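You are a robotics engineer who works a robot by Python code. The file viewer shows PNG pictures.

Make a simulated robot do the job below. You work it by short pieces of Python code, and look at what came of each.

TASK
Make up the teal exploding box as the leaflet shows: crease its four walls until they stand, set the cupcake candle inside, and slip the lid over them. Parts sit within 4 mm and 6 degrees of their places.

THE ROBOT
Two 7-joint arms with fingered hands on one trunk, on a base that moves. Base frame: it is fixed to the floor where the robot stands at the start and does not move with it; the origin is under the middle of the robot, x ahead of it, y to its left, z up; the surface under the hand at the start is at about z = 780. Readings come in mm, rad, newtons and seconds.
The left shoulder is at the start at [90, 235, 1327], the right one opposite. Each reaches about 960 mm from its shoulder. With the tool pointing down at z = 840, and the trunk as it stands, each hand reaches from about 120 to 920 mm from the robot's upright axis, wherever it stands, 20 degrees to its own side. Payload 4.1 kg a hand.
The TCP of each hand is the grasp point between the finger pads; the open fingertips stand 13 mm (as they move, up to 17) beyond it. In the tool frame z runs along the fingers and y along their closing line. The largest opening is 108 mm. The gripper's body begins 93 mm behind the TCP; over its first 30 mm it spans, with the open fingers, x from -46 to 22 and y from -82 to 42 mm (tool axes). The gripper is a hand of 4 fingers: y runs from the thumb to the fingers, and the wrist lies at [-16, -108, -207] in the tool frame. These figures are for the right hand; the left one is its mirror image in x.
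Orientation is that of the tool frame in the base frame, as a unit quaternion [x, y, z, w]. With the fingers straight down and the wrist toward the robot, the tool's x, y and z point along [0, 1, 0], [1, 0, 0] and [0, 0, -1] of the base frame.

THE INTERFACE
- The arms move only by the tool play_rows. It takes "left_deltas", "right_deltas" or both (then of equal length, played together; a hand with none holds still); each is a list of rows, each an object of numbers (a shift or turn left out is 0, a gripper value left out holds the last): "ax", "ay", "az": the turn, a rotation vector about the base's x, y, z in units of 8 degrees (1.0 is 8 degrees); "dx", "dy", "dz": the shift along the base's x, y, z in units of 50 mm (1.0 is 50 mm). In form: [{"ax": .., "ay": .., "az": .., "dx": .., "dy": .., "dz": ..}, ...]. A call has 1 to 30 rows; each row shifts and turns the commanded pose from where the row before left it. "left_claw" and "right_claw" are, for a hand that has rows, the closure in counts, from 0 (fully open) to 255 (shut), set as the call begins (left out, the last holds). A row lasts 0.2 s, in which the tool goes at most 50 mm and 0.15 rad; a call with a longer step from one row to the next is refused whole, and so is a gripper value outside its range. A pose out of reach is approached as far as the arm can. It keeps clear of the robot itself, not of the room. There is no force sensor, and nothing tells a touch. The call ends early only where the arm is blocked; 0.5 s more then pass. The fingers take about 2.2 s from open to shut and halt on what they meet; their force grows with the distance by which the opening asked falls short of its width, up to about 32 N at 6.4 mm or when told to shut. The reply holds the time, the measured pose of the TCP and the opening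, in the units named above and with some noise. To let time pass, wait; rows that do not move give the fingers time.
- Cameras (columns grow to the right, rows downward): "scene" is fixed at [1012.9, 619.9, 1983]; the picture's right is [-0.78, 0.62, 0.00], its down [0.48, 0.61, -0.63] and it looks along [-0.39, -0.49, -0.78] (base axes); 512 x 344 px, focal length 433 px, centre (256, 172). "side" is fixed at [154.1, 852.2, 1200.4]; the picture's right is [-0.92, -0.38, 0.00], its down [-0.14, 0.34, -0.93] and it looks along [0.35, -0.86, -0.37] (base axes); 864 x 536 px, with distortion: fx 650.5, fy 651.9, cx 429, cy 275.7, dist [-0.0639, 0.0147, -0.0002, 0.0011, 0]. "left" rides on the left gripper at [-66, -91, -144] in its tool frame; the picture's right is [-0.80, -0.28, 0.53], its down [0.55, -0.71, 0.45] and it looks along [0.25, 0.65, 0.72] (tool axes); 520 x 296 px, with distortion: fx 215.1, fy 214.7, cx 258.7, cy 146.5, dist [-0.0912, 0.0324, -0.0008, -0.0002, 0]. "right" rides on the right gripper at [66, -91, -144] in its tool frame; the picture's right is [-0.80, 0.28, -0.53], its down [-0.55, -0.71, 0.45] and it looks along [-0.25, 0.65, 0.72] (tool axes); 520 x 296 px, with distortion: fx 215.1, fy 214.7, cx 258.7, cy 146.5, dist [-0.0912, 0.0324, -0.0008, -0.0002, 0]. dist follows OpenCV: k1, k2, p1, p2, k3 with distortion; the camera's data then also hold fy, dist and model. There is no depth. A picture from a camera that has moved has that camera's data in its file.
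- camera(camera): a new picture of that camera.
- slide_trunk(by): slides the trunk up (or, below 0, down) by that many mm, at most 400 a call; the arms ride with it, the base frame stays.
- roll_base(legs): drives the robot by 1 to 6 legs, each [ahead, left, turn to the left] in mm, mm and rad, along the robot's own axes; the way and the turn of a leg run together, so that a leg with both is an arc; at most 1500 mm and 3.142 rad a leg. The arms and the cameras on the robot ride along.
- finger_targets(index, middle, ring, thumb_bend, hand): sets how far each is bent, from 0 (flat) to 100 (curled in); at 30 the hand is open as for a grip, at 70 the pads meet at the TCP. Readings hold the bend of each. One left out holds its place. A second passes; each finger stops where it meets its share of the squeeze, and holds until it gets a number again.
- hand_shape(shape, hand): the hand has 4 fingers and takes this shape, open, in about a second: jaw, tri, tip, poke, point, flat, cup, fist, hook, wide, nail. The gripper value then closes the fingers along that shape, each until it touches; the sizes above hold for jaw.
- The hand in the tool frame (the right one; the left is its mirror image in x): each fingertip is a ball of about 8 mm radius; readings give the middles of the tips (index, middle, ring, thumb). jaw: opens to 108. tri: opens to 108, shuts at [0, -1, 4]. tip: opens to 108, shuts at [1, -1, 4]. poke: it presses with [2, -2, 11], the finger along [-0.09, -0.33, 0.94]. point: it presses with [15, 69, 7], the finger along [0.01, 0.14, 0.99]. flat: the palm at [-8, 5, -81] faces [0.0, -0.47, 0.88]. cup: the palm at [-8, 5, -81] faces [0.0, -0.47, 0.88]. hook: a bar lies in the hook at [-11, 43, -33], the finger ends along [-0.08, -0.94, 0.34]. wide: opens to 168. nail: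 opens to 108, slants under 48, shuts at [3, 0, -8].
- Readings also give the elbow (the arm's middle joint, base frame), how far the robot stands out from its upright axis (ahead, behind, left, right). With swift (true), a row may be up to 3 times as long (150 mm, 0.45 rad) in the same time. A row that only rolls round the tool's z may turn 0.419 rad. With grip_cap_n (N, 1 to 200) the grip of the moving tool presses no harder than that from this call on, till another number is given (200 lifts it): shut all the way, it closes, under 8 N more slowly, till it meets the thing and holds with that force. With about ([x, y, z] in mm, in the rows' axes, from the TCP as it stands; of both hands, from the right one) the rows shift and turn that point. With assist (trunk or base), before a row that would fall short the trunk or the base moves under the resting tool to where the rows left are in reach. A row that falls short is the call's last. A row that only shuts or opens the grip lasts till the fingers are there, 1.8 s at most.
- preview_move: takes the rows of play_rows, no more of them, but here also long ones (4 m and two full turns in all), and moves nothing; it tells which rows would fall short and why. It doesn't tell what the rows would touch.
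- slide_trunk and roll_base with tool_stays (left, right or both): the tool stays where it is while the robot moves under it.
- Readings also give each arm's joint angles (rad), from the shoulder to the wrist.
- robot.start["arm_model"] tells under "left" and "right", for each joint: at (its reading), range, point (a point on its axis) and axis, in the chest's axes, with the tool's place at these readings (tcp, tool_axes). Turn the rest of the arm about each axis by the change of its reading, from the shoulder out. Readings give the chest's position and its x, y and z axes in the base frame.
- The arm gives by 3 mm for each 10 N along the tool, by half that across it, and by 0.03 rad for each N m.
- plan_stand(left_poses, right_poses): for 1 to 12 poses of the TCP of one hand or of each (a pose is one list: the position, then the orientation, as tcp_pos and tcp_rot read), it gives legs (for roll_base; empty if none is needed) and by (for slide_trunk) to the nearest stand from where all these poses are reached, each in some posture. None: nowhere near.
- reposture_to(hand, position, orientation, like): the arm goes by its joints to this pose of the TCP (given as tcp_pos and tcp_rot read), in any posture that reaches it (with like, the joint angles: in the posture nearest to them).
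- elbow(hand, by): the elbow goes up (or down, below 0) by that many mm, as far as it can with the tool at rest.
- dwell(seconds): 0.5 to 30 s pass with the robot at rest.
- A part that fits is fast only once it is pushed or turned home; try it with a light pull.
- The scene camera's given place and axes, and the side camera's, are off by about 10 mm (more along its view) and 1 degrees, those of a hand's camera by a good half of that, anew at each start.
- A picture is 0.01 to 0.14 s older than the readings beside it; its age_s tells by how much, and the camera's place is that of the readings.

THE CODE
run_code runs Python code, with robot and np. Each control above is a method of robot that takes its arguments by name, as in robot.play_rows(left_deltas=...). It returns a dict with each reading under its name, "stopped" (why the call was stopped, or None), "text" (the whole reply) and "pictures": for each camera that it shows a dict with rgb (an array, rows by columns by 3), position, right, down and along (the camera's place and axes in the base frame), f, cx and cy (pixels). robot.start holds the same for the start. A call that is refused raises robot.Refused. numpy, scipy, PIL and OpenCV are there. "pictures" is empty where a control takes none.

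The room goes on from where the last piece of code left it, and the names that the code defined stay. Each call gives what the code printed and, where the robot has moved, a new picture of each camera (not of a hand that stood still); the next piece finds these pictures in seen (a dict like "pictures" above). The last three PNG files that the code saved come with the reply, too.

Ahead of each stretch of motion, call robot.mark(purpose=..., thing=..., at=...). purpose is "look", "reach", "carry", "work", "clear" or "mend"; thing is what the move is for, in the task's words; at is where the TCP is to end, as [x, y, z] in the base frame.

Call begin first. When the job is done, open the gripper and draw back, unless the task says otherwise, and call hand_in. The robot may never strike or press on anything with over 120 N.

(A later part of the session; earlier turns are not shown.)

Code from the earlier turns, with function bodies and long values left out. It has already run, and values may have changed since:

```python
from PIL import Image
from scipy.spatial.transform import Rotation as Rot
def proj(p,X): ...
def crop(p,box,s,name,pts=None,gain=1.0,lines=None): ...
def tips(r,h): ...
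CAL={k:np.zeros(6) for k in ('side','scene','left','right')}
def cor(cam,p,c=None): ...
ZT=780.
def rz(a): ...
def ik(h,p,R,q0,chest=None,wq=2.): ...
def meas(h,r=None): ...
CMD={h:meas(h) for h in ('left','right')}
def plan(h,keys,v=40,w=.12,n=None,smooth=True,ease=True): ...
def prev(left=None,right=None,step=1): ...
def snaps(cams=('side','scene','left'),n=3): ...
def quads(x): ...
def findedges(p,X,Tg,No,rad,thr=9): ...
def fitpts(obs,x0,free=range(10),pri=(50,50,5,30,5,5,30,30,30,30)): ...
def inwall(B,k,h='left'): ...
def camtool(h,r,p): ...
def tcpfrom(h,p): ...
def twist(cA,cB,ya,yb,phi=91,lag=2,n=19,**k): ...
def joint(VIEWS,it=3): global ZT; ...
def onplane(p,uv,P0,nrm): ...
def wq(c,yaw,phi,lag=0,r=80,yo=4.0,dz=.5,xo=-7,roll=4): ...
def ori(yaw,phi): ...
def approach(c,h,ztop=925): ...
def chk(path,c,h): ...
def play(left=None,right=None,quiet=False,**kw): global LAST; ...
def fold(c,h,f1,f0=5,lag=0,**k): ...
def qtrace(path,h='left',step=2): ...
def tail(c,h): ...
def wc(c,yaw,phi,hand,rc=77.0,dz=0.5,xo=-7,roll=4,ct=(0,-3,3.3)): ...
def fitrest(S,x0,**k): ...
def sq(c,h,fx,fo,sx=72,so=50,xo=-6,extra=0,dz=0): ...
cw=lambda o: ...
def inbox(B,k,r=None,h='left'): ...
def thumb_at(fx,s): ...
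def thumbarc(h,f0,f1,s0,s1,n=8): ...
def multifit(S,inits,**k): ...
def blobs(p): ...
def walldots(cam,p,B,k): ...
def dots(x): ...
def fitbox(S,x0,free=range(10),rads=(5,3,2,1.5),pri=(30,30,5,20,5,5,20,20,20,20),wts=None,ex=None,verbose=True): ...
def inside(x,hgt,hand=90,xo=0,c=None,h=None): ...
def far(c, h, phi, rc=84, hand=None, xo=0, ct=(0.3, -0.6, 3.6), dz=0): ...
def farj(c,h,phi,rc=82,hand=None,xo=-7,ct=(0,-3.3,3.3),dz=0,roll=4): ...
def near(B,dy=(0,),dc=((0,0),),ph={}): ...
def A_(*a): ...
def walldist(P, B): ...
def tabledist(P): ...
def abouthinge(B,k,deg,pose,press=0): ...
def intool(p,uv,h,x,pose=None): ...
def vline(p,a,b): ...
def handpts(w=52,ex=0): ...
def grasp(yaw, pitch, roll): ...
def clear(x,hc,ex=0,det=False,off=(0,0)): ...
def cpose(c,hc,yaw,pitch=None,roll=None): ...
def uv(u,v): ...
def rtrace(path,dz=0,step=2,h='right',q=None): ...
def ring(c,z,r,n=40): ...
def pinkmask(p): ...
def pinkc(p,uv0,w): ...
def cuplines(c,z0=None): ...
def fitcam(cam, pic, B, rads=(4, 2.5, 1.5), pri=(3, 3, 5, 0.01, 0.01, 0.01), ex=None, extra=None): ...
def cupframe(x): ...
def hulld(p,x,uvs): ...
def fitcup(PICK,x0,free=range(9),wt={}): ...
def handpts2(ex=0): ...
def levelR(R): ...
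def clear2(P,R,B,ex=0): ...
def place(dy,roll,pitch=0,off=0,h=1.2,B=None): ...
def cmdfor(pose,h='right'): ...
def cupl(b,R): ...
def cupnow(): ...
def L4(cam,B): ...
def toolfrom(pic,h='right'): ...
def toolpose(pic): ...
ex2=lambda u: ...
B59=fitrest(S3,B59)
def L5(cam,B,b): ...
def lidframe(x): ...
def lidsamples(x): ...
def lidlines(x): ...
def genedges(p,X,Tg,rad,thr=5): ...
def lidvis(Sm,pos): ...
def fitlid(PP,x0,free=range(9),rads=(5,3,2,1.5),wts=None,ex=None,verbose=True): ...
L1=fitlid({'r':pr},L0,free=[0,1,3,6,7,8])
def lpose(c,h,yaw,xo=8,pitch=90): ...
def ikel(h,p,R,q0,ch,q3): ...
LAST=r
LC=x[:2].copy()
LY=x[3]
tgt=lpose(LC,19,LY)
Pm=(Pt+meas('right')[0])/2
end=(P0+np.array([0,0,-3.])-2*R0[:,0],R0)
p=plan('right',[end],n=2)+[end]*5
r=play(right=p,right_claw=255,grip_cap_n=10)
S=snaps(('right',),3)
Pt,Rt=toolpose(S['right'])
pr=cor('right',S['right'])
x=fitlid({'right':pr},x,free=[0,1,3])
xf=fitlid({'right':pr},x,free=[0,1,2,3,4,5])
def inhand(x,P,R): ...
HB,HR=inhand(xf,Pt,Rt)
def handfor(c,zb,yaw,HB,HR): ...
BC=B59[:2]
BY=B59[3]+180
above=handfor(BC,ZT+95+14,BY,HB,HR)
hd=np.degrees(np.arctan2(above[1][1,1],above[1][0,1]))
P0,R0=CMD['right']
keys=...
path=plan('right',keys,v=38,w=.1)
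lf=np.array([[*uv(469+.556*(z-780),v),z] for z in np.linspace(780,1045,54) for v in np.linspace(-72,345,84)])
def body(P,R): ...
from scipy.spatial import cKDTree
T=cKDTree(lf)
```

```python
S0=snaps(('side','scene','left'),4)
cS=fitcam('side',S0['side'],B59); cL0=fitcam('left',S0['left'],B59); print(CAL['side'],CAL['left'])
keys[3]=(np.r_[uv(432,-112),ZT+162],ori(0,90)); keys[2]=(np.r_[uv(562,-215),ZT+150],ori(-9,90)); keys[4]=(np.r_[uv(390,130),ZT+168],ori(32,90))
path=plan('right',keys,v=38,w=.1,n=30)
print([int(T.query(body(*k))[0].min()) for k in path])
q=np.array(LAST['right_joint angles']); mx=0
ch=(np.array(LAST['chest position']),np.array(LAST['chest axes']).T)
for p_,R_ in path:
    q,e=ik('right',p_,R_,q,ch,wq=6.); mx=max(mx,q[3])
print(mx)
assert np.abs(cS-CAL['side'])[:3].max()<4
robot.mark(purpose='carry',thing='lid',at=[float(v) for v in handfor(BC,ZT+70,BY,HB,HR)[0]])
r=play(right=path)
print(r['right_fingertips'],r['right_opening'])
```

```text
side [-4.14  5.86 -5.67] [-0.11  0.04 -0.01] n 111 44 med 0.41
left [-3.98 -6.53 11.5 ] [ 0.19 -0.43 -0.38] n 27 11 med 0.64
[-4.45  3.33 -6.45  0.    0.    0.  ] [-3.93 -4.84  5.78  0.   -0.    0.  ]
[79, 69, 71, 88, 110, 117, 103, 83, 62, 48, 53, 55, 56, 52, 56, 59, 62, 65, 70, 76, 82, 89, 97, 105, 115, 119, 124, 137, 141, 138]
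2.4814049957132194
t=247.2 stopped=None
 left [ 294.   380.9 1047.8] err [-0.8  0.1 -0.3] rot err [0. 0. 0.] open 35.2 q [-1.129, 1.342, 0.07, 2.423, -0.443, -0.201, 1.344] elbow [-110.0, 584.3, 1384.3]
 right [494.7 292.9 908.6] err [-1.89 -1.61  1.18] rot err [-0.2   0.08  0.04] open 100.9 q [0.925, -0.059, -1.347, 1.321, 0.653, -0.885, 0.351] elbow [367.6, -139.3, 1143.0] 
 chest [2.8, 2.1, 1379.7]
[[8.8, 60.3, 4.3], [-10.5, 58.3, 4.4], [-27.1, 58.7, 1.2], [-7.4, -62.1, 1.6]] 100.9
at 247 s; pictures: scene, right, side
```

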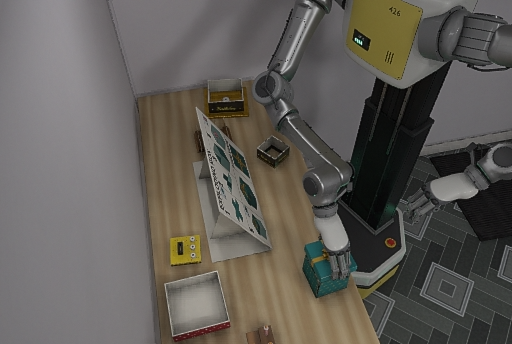

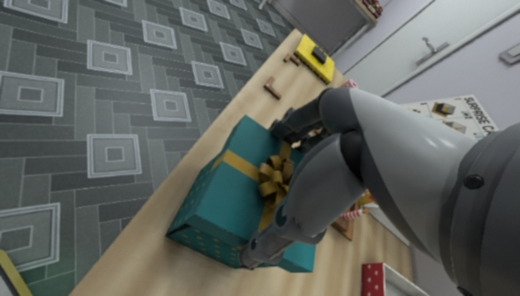

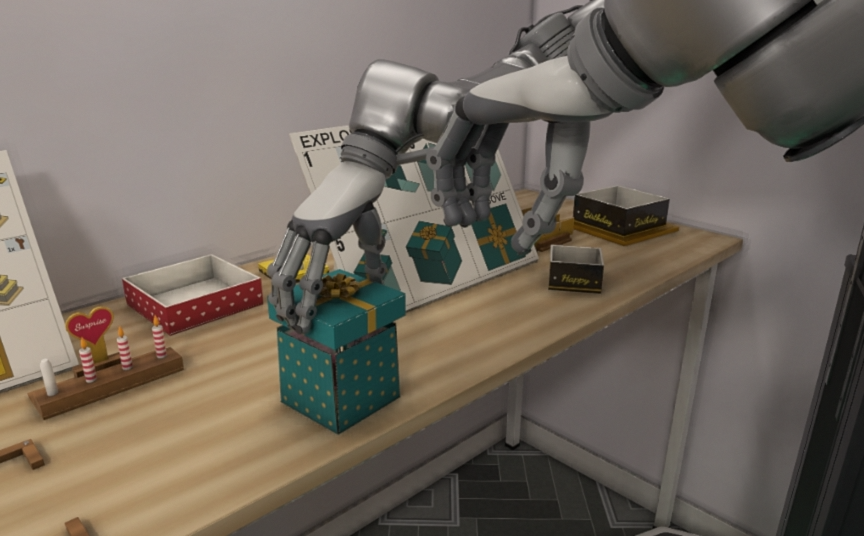

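```python
S=snaps(('side','scene','left','right'),5)
Pt,Rt=toolpose(S['right']); print('tool',Pt,np.degrees(Rot.from_matrix(Rt@CMD['right'][1].T).as_rotvec()))
b=Pt+Rt@HB; Rl=Rt@HR
def lidx(b,Rl):
    yaw=np.degrees(np.arctan2(Rl[1,0],Rl[0,0])); t=np.degrees(Rot.from_matrix(Rl@rz(yaw).T).as_rotvec())
    return np.r_[b,yaw,t[0],t[1],L1[6:]]
x0=lidx(b,Rl); print('predicted',x0)
PP={k:cor(k,S[k]) for k in S}
xr=fitlid({'right':PP['right']},x0,free=range(6))
for k,box,s in (('side',(250,240,430,450),5),('scene',(285,220,375,310),9),('right',(140,90,340,290),4)):
    crop(PP[k],box,s,k+'.png',lines=[proj(PP[k],l) for l in lidlines(x0)]+[proj(PP[k],np.r_[q_,q_[:1]]) for q_ in quads(B59)],gain=1.4)
```

```text
tool [493.65 294.87 909.51] [-0.11 -0.02  0.1 ]
predicted [501.96 290.06 891.26  72.56  -0.11  -0.02  54.11  26.4    6.52]
lid [502.12 290.78 889.87  72.51  -0.41  -1.08  54.11  26.4    6.52] 
  sd [0.19 0.15 0.26 0.09 0.18 0.25 0.   0.   0.  ] {'right': (80, 0.23)}
at 247 s; pictures: side.png, scene.png, right.png
```

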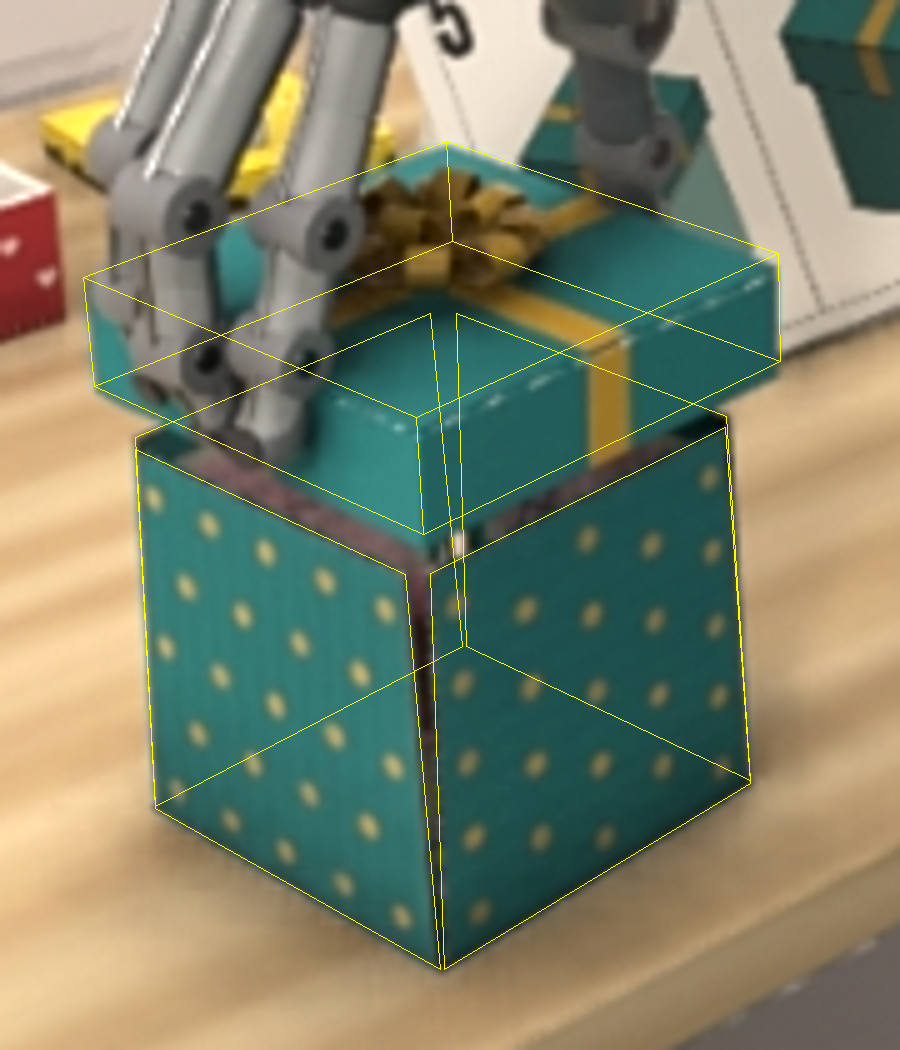

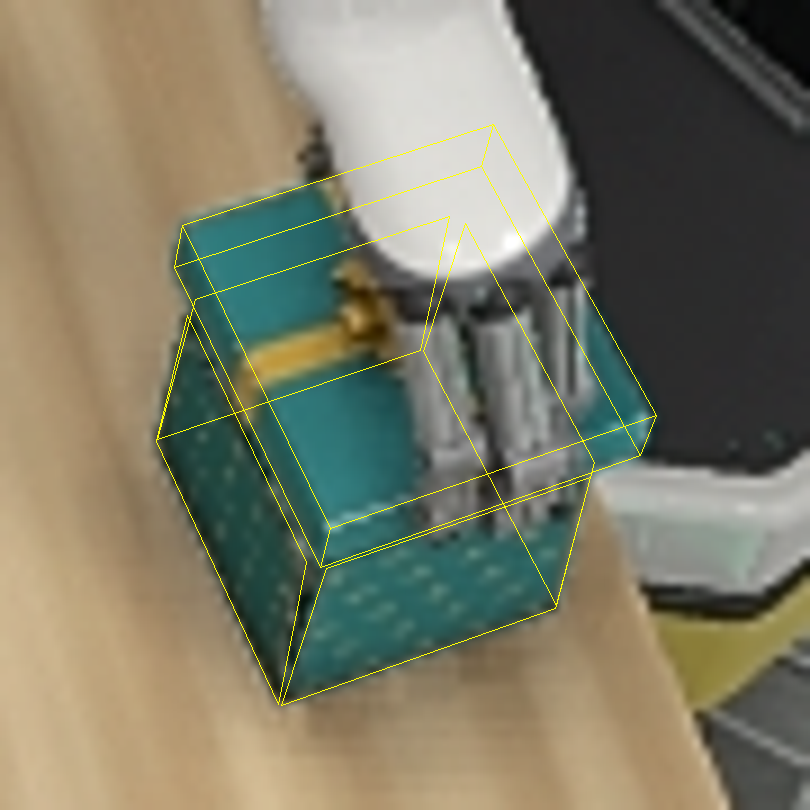

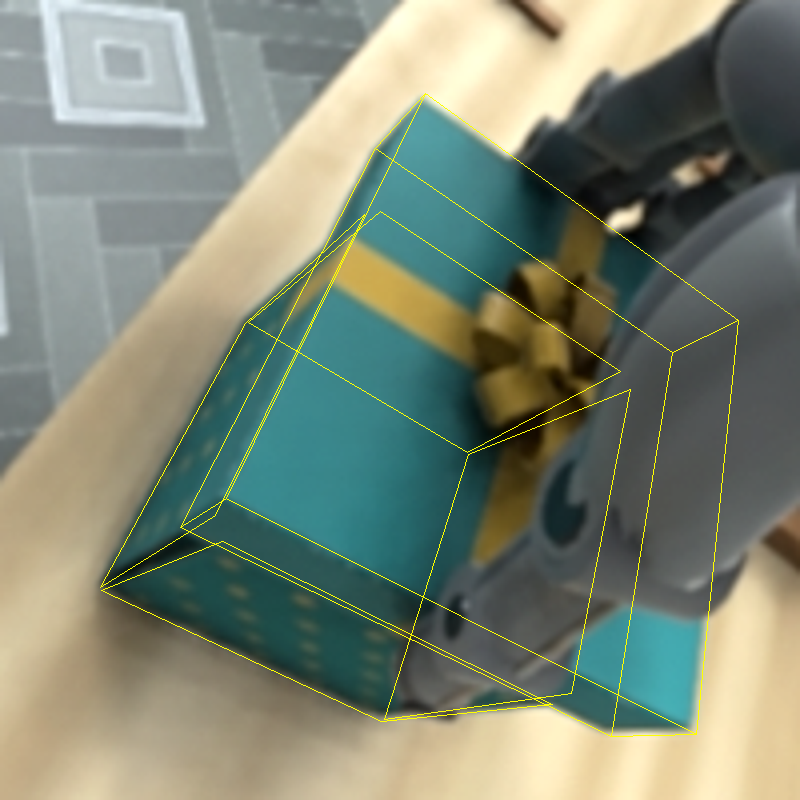

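```python
def inlid(p,x,m=3):
    import cv2
    u=proj(p,np.vstack(lidlines(x))).astype(np.float32); h=cv2.convexHull(u)
    return lambda U:np.array([cv2.pointPolygonTest(h,(float(a),float(b)),True)<-m for a,b in U])
crop(cor('left',S['left']),(120,60,330,260),5,'left.png',lines=[proj(PP['left'],l) for l in lidlines(xr)]+[proj(PP['left'],np.r_[q_,q_[:1]]) for q_ in quads(B59)],gain=1.3)
print(proj(PP['left'],np.r_[BC,870][None]))
Image.fromarray(S['left']['rgb']).resize((1040,592),Image.BICUBIC).save('l2.png')
```

```text
[[295.3 152.2]]
at 247 s; pictures: left.png, l2.png
```

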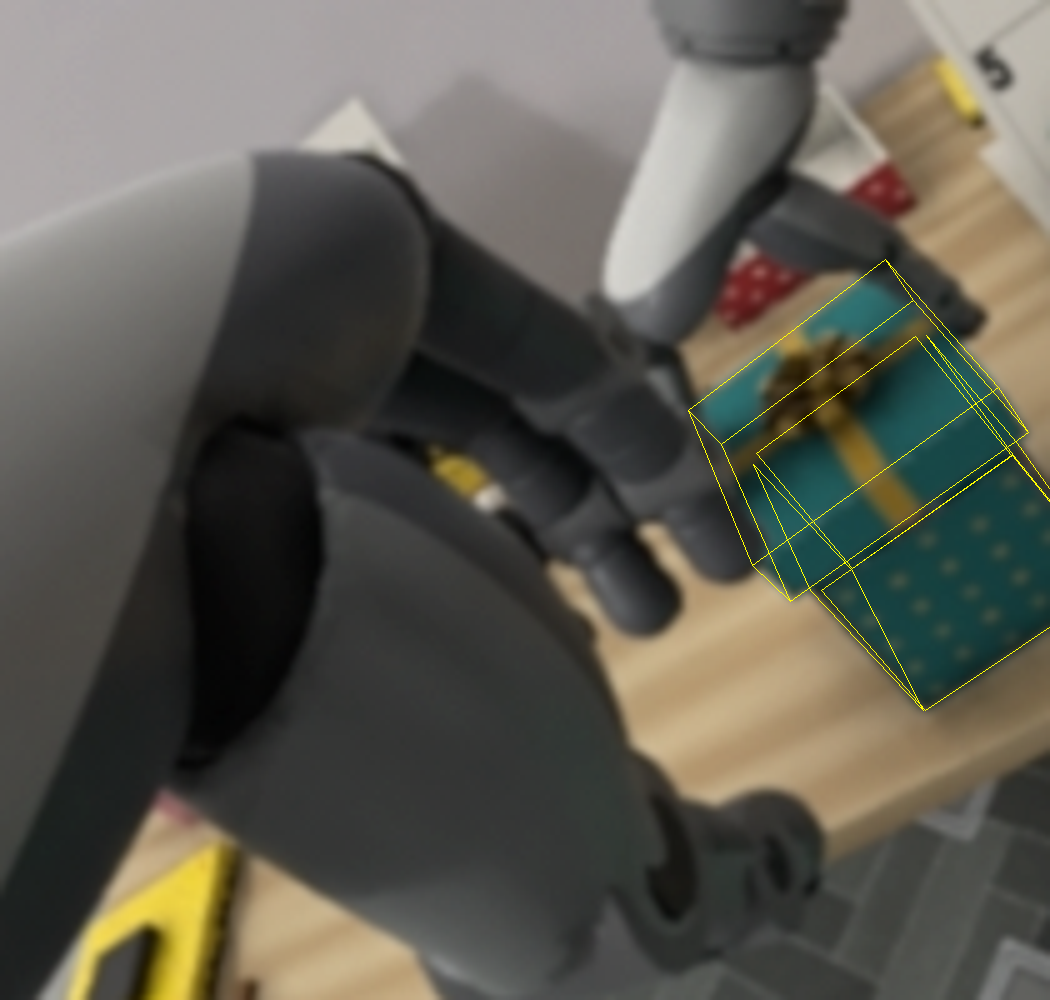

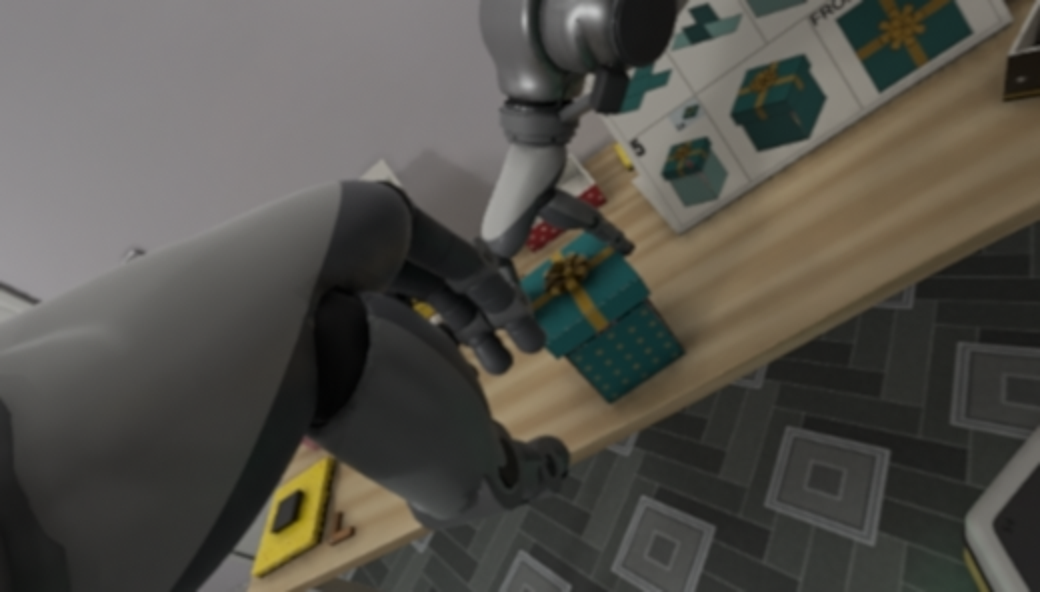

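```python
def tied(S,x,B,verbose=True):
    PP={}
    for k in S:
        pri=(1.5,1.5,1.5,.003,.003,.003) if k in ('side','scene') else (2,2,2,.005,.005,.005)
        c=fitcam(k,S[k],B,rads=(2.5,1.5),pri=pri,ex=inlid(cor(k,S[k]),x,2))
        PP[k]=cor(k,S[k],c)
    return PP
PT=tied(S,xr,B59)
print(CAL)
for ks in (('side',),('side','right'),('side','left'),('side','scene','left','right')):
    print(ks); xx=fitlid({k:PT[k] for k in ks},xr,free=range(6),rads=(3,2,1.5))
xa=fitlid(PT,xx,free=range(9),rads=(2,1.5))
xb=fitlid(PP,xx,free=range(9),rads=(2,1.5))
for k,box,s in (('side',(250,240,430,450),5),('left',(240,100,360,220),8),('right',(140,90,340,290),4)):
    crop(PT[k],box,s,k+'.png',lines=[proj(PT[k],l) for l in lidlines(xa)]+[proj(PT[k],np.r_[q_,q_[:1]]) for q_ in quads(B59)],gain=1.4)
```

```text
side [-4.51  7.52 -4.57] [-0.22  0.03  0.02] n 50 43 med 0.48
scene [  1.24   5.52 -10.16] [-0.38  0.62  0.76] n 30 0 med 0.19
left [-2.43 -4.58 13.01] [ 0.09 -0.24 -0.05] n 19 10 med 0.37
right [ -4.52  -0.61 -12.2 ] [ 0.9  -0.79  0.45] n 24 1 med 0.23
{'side': array([-4.45,  3.33, -6.45,  0.  ,  0.  ,  0.  ]), 'scene': array([  1.04,   5.55, -10.44,  -0.01,   0.01,   0.01]), 'left': array([-3.93, -4.84,  5.78,  0.  , -0.  ,  0.  ]), 'right': array([ -4.5 ,   0.9 , -13.  ,   0.01,  -0.01,   0.  ])}
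('side',)
lid [503.57 287.96 887.81  72.66  -0.92  -1.11  54.11  26.4    6.52] 
  sd [0.82 1.47 0.76 0.17 0.18 0.19 0.   0.   0.  ] {'side': (81, 0.31)}
('side', 'right')
lid [502.53 290.69 889.38  72.54  -0.71  -1.14  54.11  26.4    6.52] 
  sd [0.09 0.08 0.09 0.08 0.1  0.14 0.   0.   0.  ] {'side': (80, 0.38), 'right': (81, 0.31)}
('side', 'left')
lid [502.07 289.8  888.56  72.37  -0.75  -0.91  54.11  26.4    6.52] 
  sd [0.22 0.26 0.17 0.16 0.13 0.18 0.   0.   0.  ] {'side': (82, 0.3), 'left': (70, 0.44)}
('side', 'scene', 'left', 'right')
lid [502.4  290.59 889.27  72.55  -0.69  -1.18  54.11  26.4    6.52] 
  sd [0.09 0.08 0.09 0.07 0.1  0.13 0.   0.   0.  ] {'side': (80, 0.32), 'scene': (77, 0.32), 'left': (67, 0.53), 'right': (81, 0.4)}
lid [502.24 290.42 888.39  72.43  -0.56  -1.28  53.7   27.63   6.22] 
  sd [0.09 0.08 0.14 0.07 0.1  0.13 0.06 0.17 0.12] {'side': (79, 0.14), 'scene': (78, 0.4), 'left': (65, 0.49), 'right': (79, 0.39)}
lid [502.04 290.61 888.9   72.47  -0.26  -1.14  53.92  27.45   6.3 ] 
  sd [0.08 0.08 0.14 0.07 0.1  0.12 0.06 0.16 0.09] {'side': (80, 0.18), 'scene': (78, 0.46), 'left': (73, 0.25), 'right': (80, 0.28)}
at 247 s; pictures: side.png, left.png, right.png
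```

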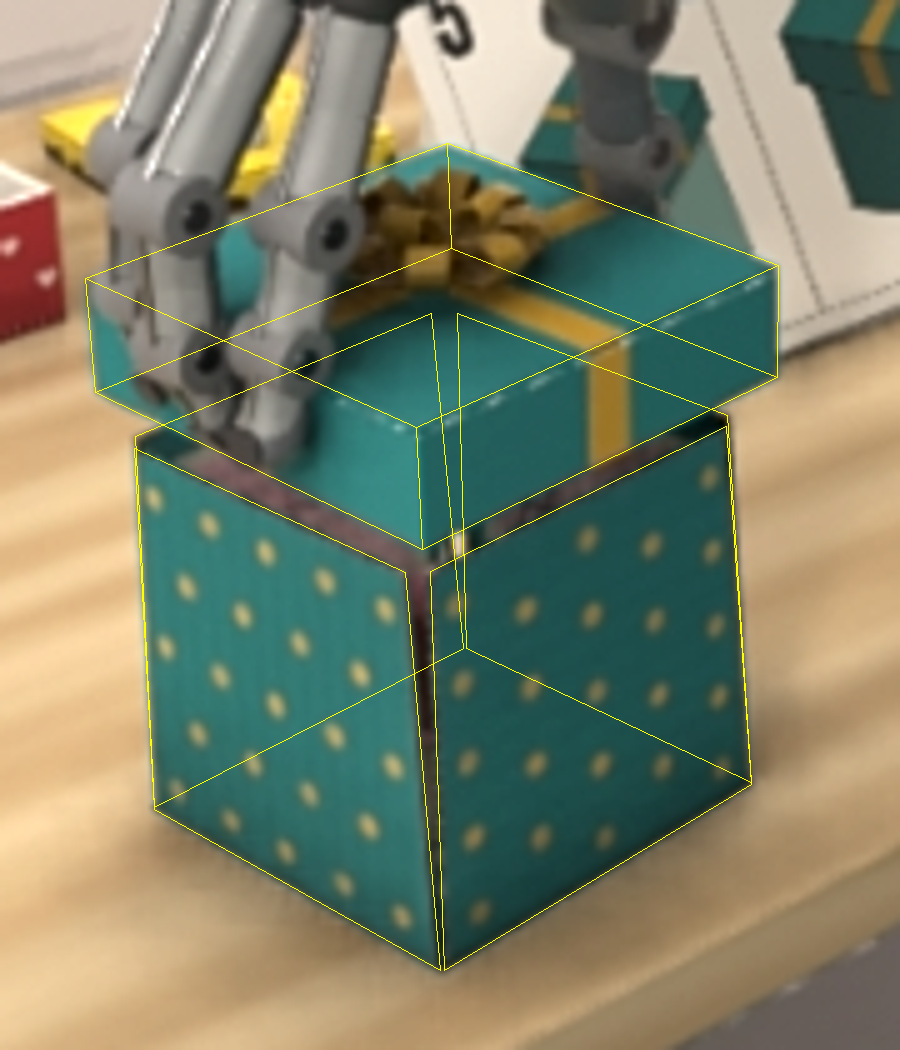

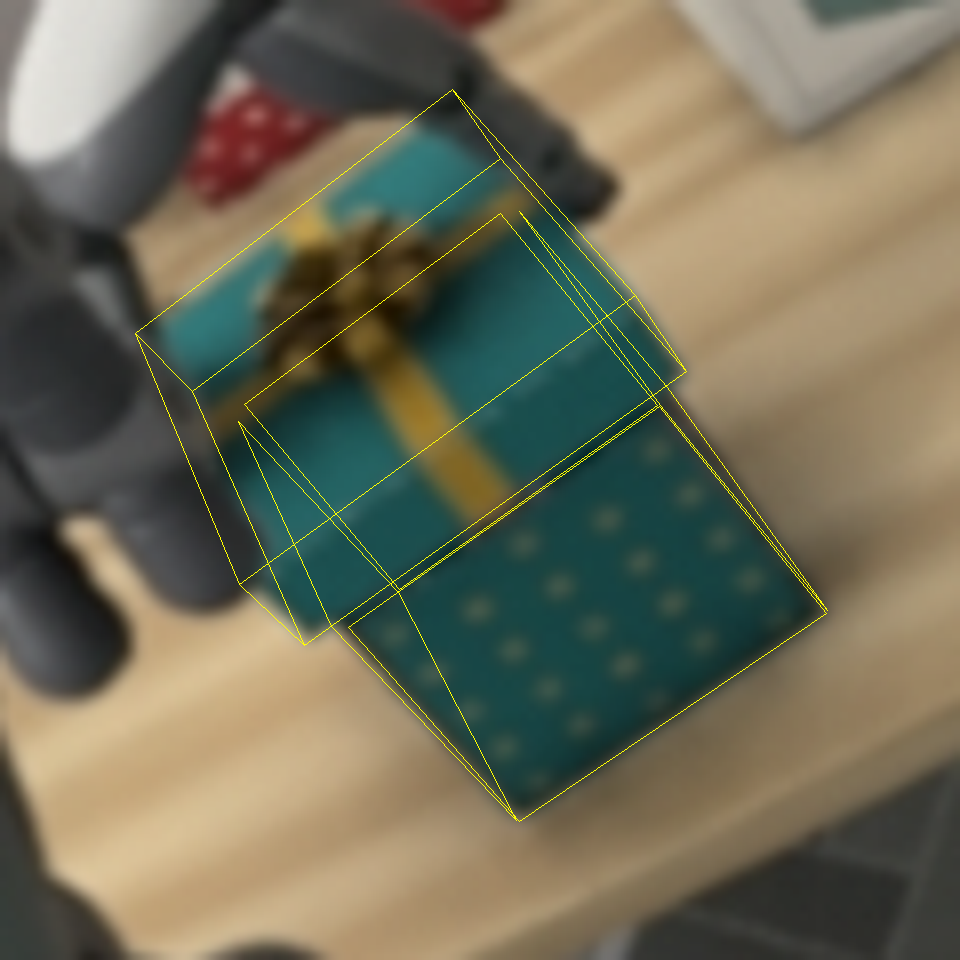

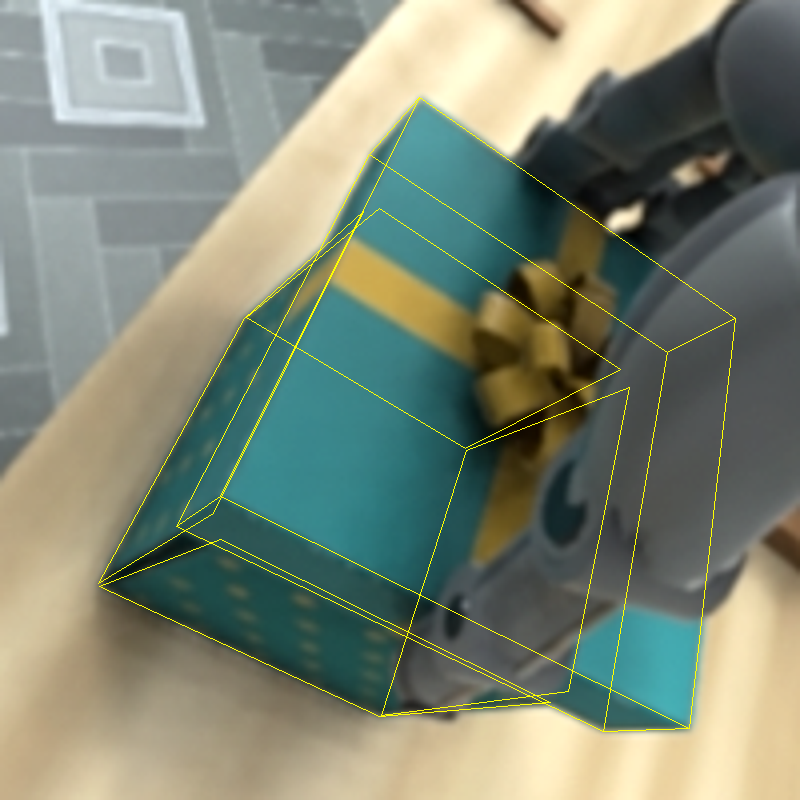

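```python
Q=np.array(quads(B59)); topc=np.mean([q[np.argsort(q[:,2])[-2:]].mean(0) for q in Q],0); print('rim centre',topc)
def lidmove(x,c,zb,yaw,P,R):
    # commanded pose that brings the lid from x to level at (c,zb,yaw); P,R true tool pose
    b,Rl=lidframe(x); dR=rz(yaw)@Rl.T; Pn=np.r_[c,zb]+dR@(P-b); Pc,Rc_=CMD['right']
    return Pc+(Pn-P),dR@Rc_
xm=(xa+xb)/2
e=lidmove(xm,topc[:2],topc[2]+4.5,BY,Pt,Rt); print(e[0]-CMD['right'][0])
r=play(right=plan('right',[e],n=3))
S=snaps(('side','scene','left','right'),5); Pt,Rt=toolpose(S['right']); print('tool',Pt)
x0=np.r_[topc[:2],topc[2]+4.5,BY,0,0,xm[6:]]
PP={k:cor(k,S[k]) for k in S}
xb=fitlid(PP,x0,free=range(6),rads=(3,2,1.5))
PT=tied(S,xb,B59); xa=fitlid(PT,xb,free=range(6),rads=(2,1.5))
for k,box,s in (('side',(250,240,430,450),5),('left',(240,100,360,220),8)):
    crop(PT[k],box,s,k+'.png',lines=[proj(PT[k],l) for l in lidlines(xa)]+[proj(PT[k],np.r_[q_,q_[:1]]) for q_ in quads(B59)],gain=1.4)
```

```text
rim centre [505.12 289.56 875.9 ]
[ 3.42 -1.11 -8.04]
t=249.1 stopped=None
 left [ 293.4  381.1 1047.9] err [-1.4  0.3 -0.2] rot err [-0.06  0.09 -0.01] open 35.2 q [-1.129, 1.34, 0.072, 2.423, -0.443, -0.199, 1.344] elbow [-110.0, 584.3, 1384.3]
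 right [498.7 293.7 900.2] err [-1.3   0.3   0.82] rot err [ 0.01 -0.19  0.15] open 100.9 q [0.981, -0.038, -1.422, 1.297, 0.714, -0.799, 0.401] elbow [380.9, -144.1, 1159.0] 
 chest [2.8, 2.3, 1379.7]
tool [497.72 294.63 902.13]
lid [506.05 290.65 881.02  72.42   0.46  -0.31  53.81  27.54   6.26] 
  sd [0.08 0.08 0.08 0.07 0.1  0.12 0.   0.   0.  ] {'side': (86, 0.24), 'scene': (77, 0.62), 'left': (74, 0.54), 'right': (81, 0.25)}
side [-4.32  5.77 -4.49] [-0.08  0.04 -0.  ] n 35 43 med 0.43
scene [  1.11   5.37 -10.15] [-0.39  0.61  0.74] n 31 1 med 0.21
left [-1.58 -4.18 12.19] [ 0.19 -0.26 -0.12] n 19 10 med 0.45
right [ -5.25   0.82 -10.65] [ 0.83 -0.84  0.54] n 25 3 med 0.29
lid [506.33 290.   880.    72.56   0.21  -0.05  53.81  27.54   6.26] 
  sd [0.08 0.09 0.09 0.08 0.11 0.14 0.   0.   0.  ] {'side': (85, 0.21), 'scene': (81, 0.42), 'left': (65, 0.48), 'right': (89, 0.39)}
at 249 s; pictures: scene, right, side, side.png, left.png
```

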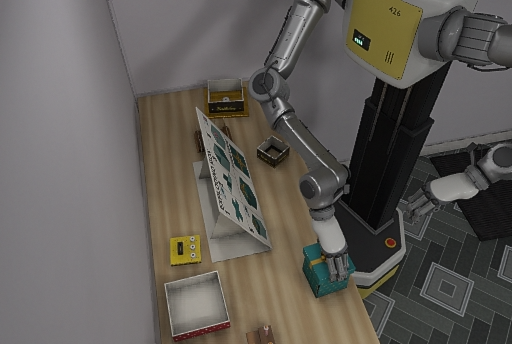

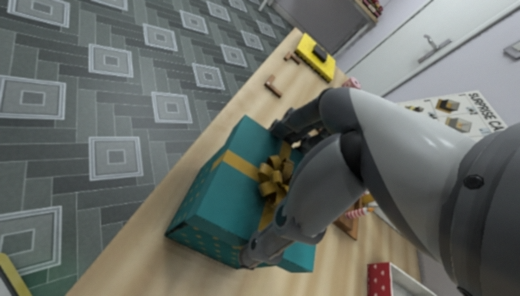

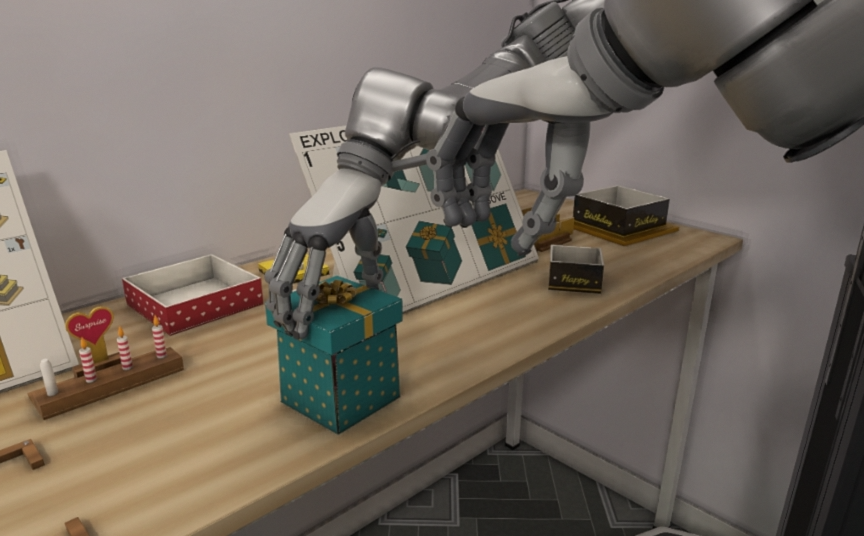

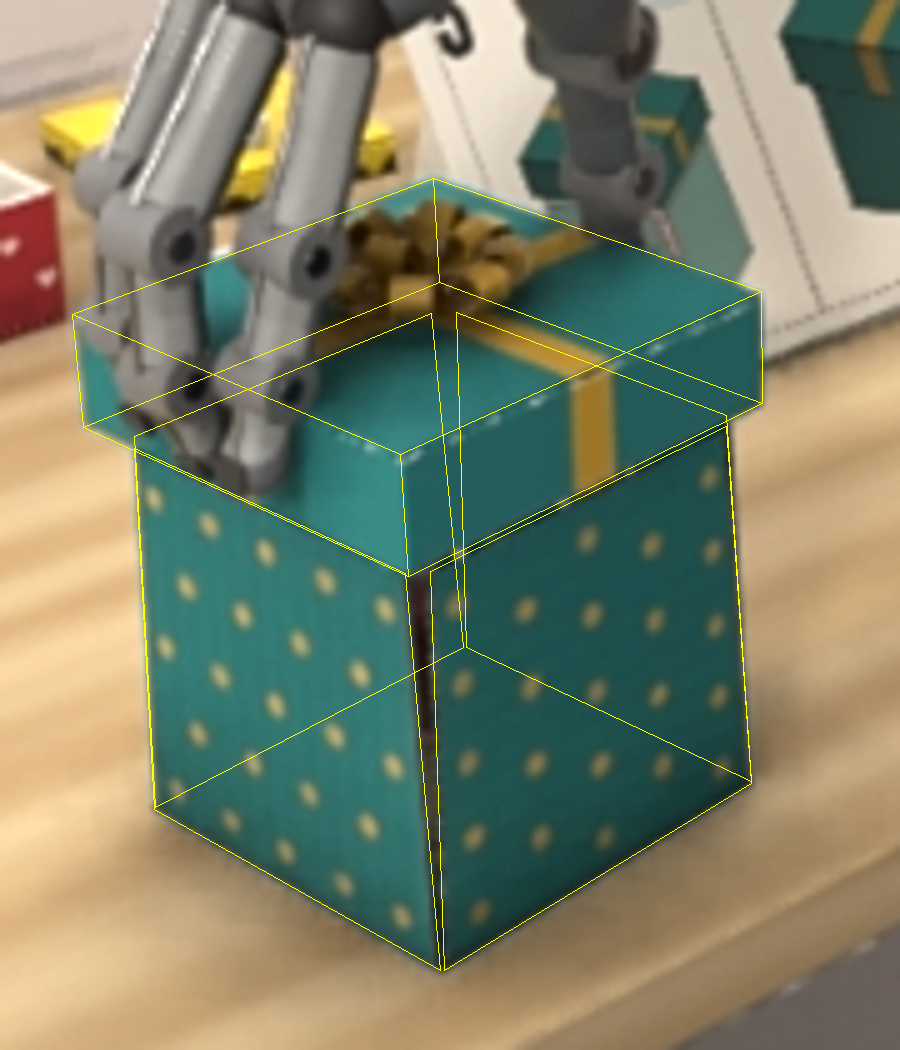

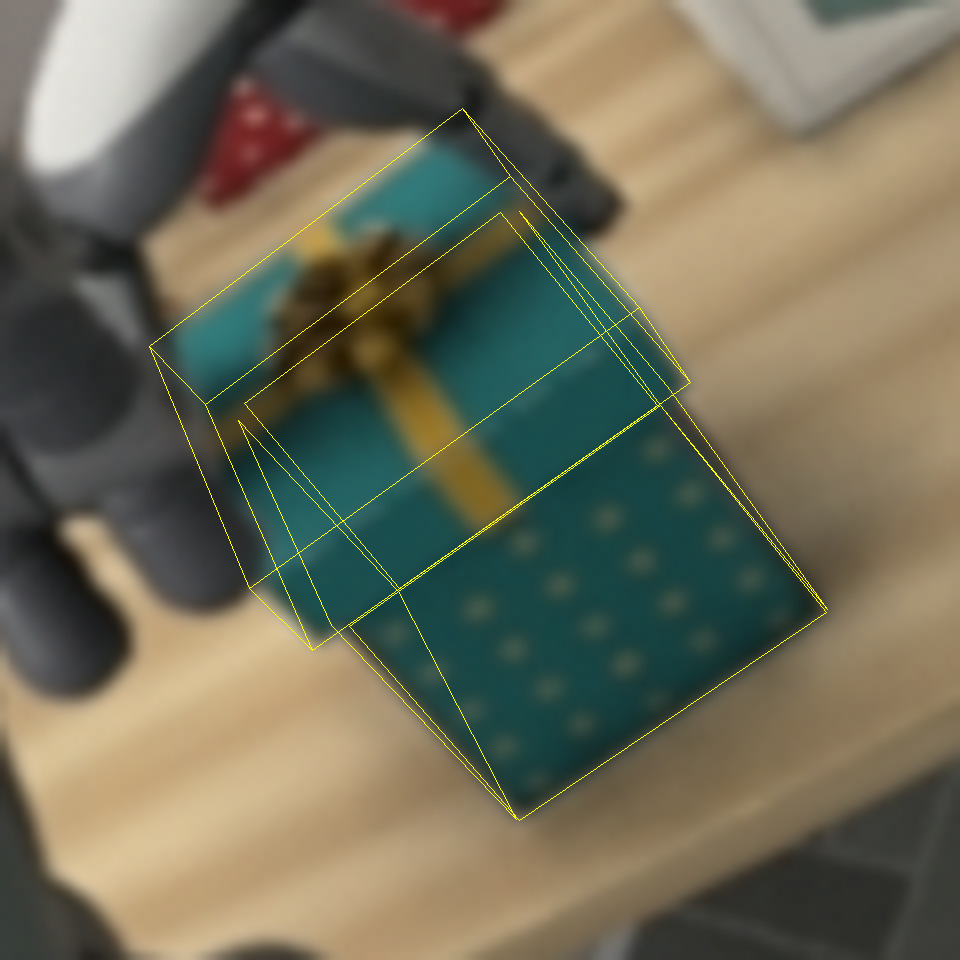

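```python
xm=(2*xa+xb)/3
e1=lidmove(xm,topc[:2],topc[2]+2.5,BY,Pt,Rt); e2=lidmove(xm,topc[:2],topc[2]-7,BY,Pt,Rt)
print(e1[0]-CMD['right'][0])
p=[e1]+[(e1[0]+(e2[0]-e1[0])*t,e2[1]) for t in (.15,.4,.7,1)]
r=play(right=p)
def looklid(x0,n=5,free=range(6)):
    global S,PT,PP,Pt,Rt
    S=snaps(('side','scene','left','right'),n); Pt,Rt=toolpose(S['right']); print('tool',Pt)
    PP={k:cor(k,S[k]) for k in S}
    xb=fitlid(PP,x0,free=free,rads=(4,3,2,1.5))
    PT=tied(S,xb,B59); xa=fitlid(PT,xb,free=free,rads=(2,1.5))
    for k,box,s in (('side',(250,240,430,450),5),('left',(240,100,360,220),8),('right',(140,90,340,290),4)):
        crop(PT[k],box,s,k+'.png',lines=[proj(PT[k],l) for l in lidlines(xa)]+[proj(PT[k],np.r_[q_,q_[:1]]) for q_ in quads(B59)],gain=1.4)
    print('in hand',inhand(xb,Pt,Rt)[0])
    return xa,xb
print('before',inhand(xb,Pt,Rt)[0])
xa,xb=looklid(np.r_[topc[:2],topc[2]-7,BY,0,0,xm[6:]])
```

```text
[-1.07 -0.54 -1.94]
t=250.6 stopped=None
 left [ 293.4  381.1 1047.9] err [-1.4  0.3 -0.2] rot err [0. 0. 0.] open 35.2 q [-1.131, 1.342, 0.073, 2.423, -0.442, -0.199, 1.344] elbow [-110.0, 584.3, 1384.3]
 right [496.3 291.9 889.8] err [-2.64 -0.96  1.86] rot err [-0.1   0.09  0.22] open 100.9 q [1.058, -0.026, -1.545, 1.281, 0.756, -0.709, 0.506] elbow [396.9, -140.4, 1181.6] 
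 chest [2.8, 2.3, 1379.2]
before [-9.49 -1.31 20.95]
tool [495.33 293.47 889.94]
lid [503.44 289.21 869.68  72.53  -0.01   0.12  53.81  27.54   6.26] 
  sd [0.08 0.08 0.09 0.07 0.1  0.13 0.   0.   0.  ] {'side': (84, 0.17), 'scene': (79, 0.61), 'left': (84, 0.51), 'right': (82, 0.29)}
side [-4.3   4.57 -4.28] [0.01 0.04 0.01] n 35 40 med 0.4
scene [  1.01   5.49 -10.23] [-0.39  0.61  0.74] n 29 2 med 0.2
left [-2.27 -3.39 10.03] [ 0.11 -0.24  0.07] n 18 11 med 0.33
right [ -4.18   0.87 -12.12] [ 0.76 -0.85  0.42] n 21 2 med 0.29
lid [504.29 288.45 868.92  72.6   -0.11   0.29  53.81  27.54   6.26] 
  sd [0.08 0.08 0.08 0.07 0.1  0.13 0.   0.   0.  ] {'side': (84, 0.17), 'scene': (81, 0.39), 'left': (75, 0.34), 'right': (84, 0.22)}
in hand [-9.4  -1.5  20.09]
at 251 s; pictures: scene, right, side, side.png, left.png, right.png
```

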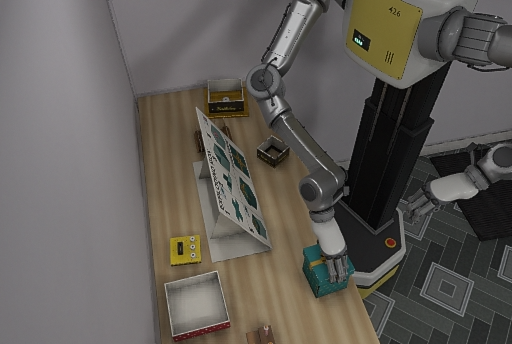

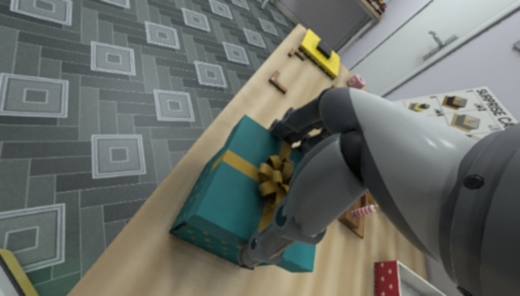

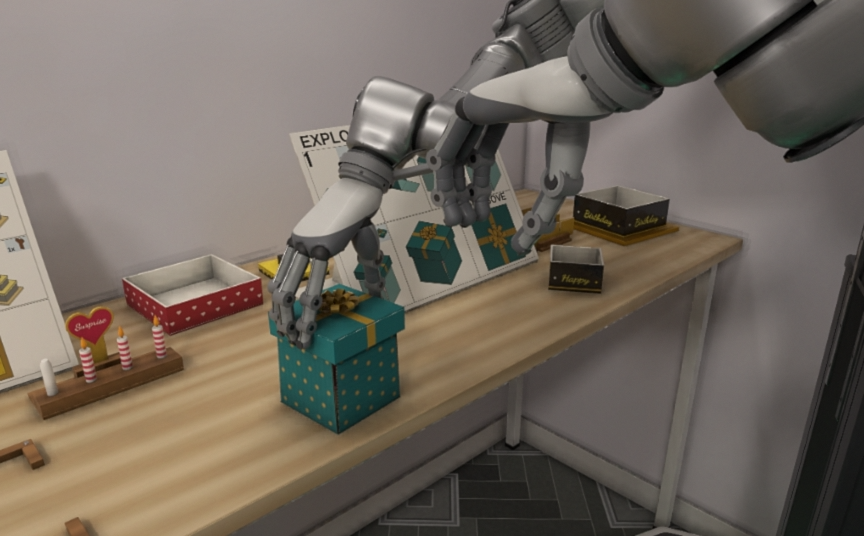

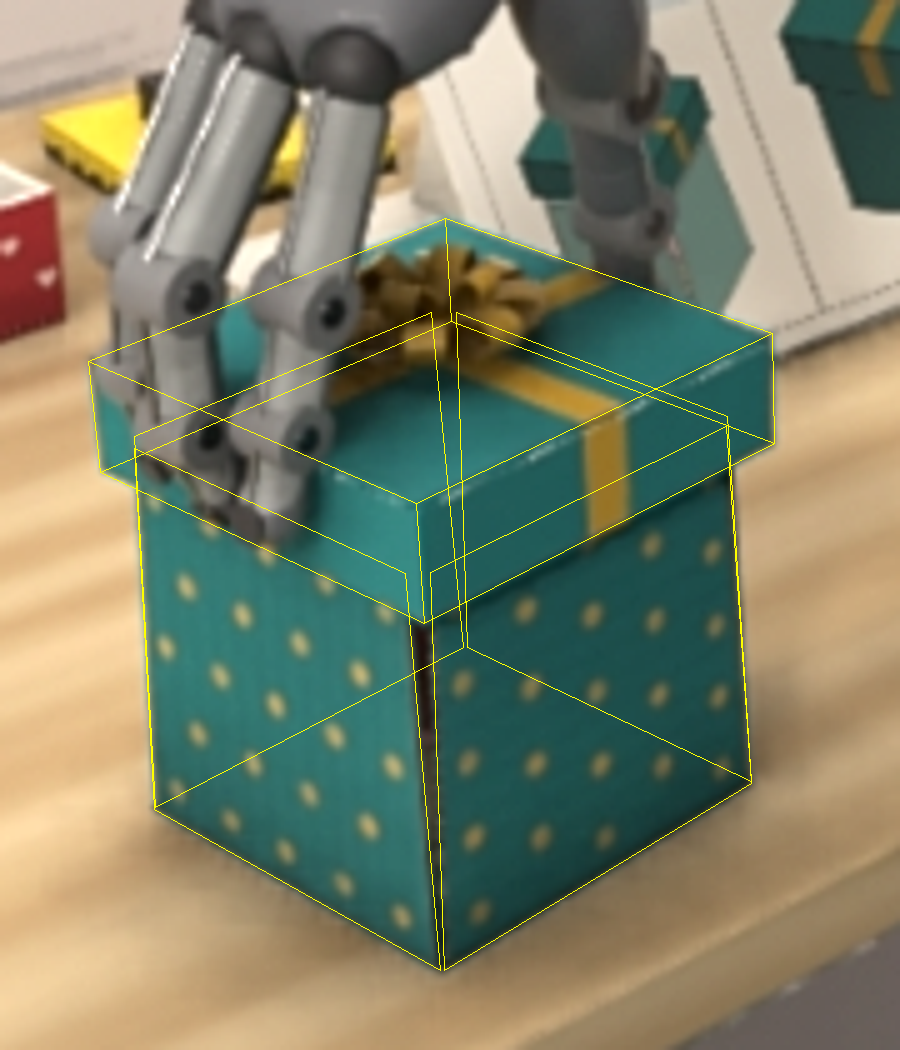

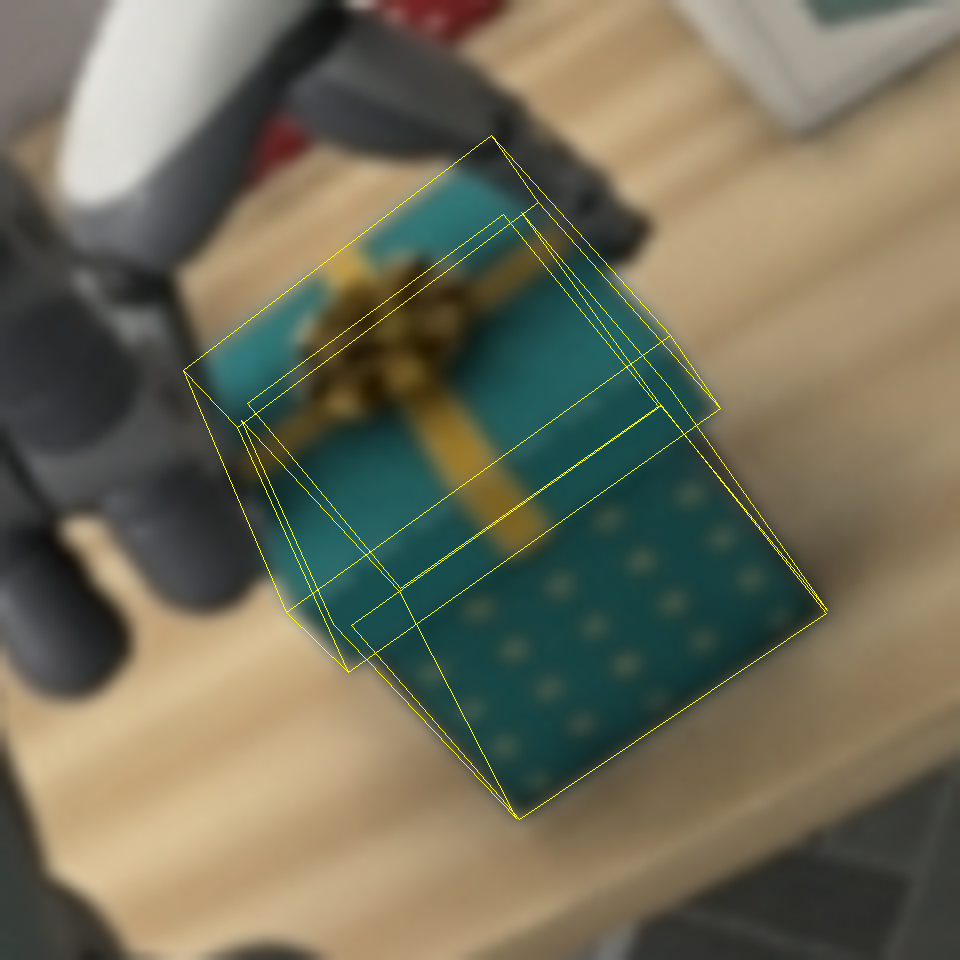

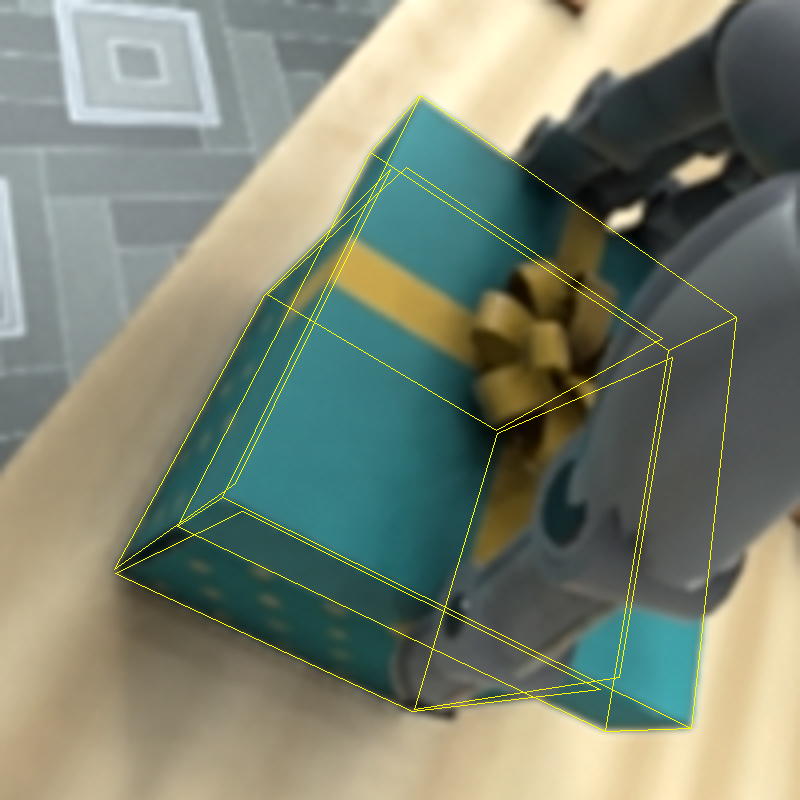

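```python
xm=(2*xa+xb)/3
e2=lidmove(xm,(topc[:2]+B59[:2])/2,849.2,BY,Pt,Rt); P0,R0=CMD['right']; print(e2[0]-P0)
p=[(P0+(e2[0]-P0)*np.array([min(1,2*t),min(1,2*t),t]),e2[1]) for t in (.15,.38,.6,.78,.91,1)]
r=play(right=p)
xa,xb=looklid(np.r_[topc[:2],850.3,BY,0,0,xm[6:]])
```

```text
[  0.92   0.93 -20.  ]
t=252.3 stopped=None
 left [ 293.2  381.1 1047.9] err [-1.6  0.3 -0.2] rot err [0. 0. 0.] open 35.2 q [-1.131, 1.342, 0.073, 2.423, -0.442, -0.199, 1.344] elbow [-110.0, 584.3, 1384.3]
 right [496.4 292.5 869.9] err [-3.46 -1.29  1.96] rot err [ 0.01  0.06 -0.22] open 100.9 q [1.11, -0.04, -1.676, 1.229, 0.752, -0.592, 0.627] elbow [402.8, -134.2, 1192.4] 
 chest [2.6, 2.2, 1379.4]
tool [495.36 293.24 869.82]
lid [503.59 289.17 849.75  71.9    0.01  -0.27  53.81  27.54   6.26] 
  sd [0.08 0.07 0.09 0.06 0.1  0.13 0.   0.   0.  ] {'side': (85, 0.25), 'scene': (77, 0.34), 'left': (88, 0.54), 'right': (80, 0.22)}
side [-5.12  4.02 -4.6 ] [0.03 0.   0.1 ] n 31 32 med 0.44
Traceback (most recent call last):
  File "code135", line 5, in <module>
    xa,xb=looklid(np.r_[topc[:2],850.3,BY,0,0,xm[6:]])
          ~~~~~~~^^^^^^^^^^^^^^^^^^^^^^^^^^^^^^^^^^^^^
  File "code134", line 11, in looklid
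    PT=tied(S,xb,B59); xa=fitlid(PT,xb,free=free,rads=(2,1.5))
  File "code132", line 5, in tied
    c=fitcam(k,S[k],B,rads=(2.5,1.5),pri=pri,ex=inlid(cor(k,S[k]),x,2))
  File "code105", line 7, in fitcam
    u=proj(p,Dm[:,:3]); D=np.linalg.norm(u[:,None]-bl[None],axis=2); j=D.argmin(1); okd=visible(B,Dm,p['position'])&(D.min(1)<rad*1.2)
                                                                       ~~~~~~~~^^^
ValueError: attempt to get argmin of an empty sequence
at 252 s; pictures: scene, right, side
```

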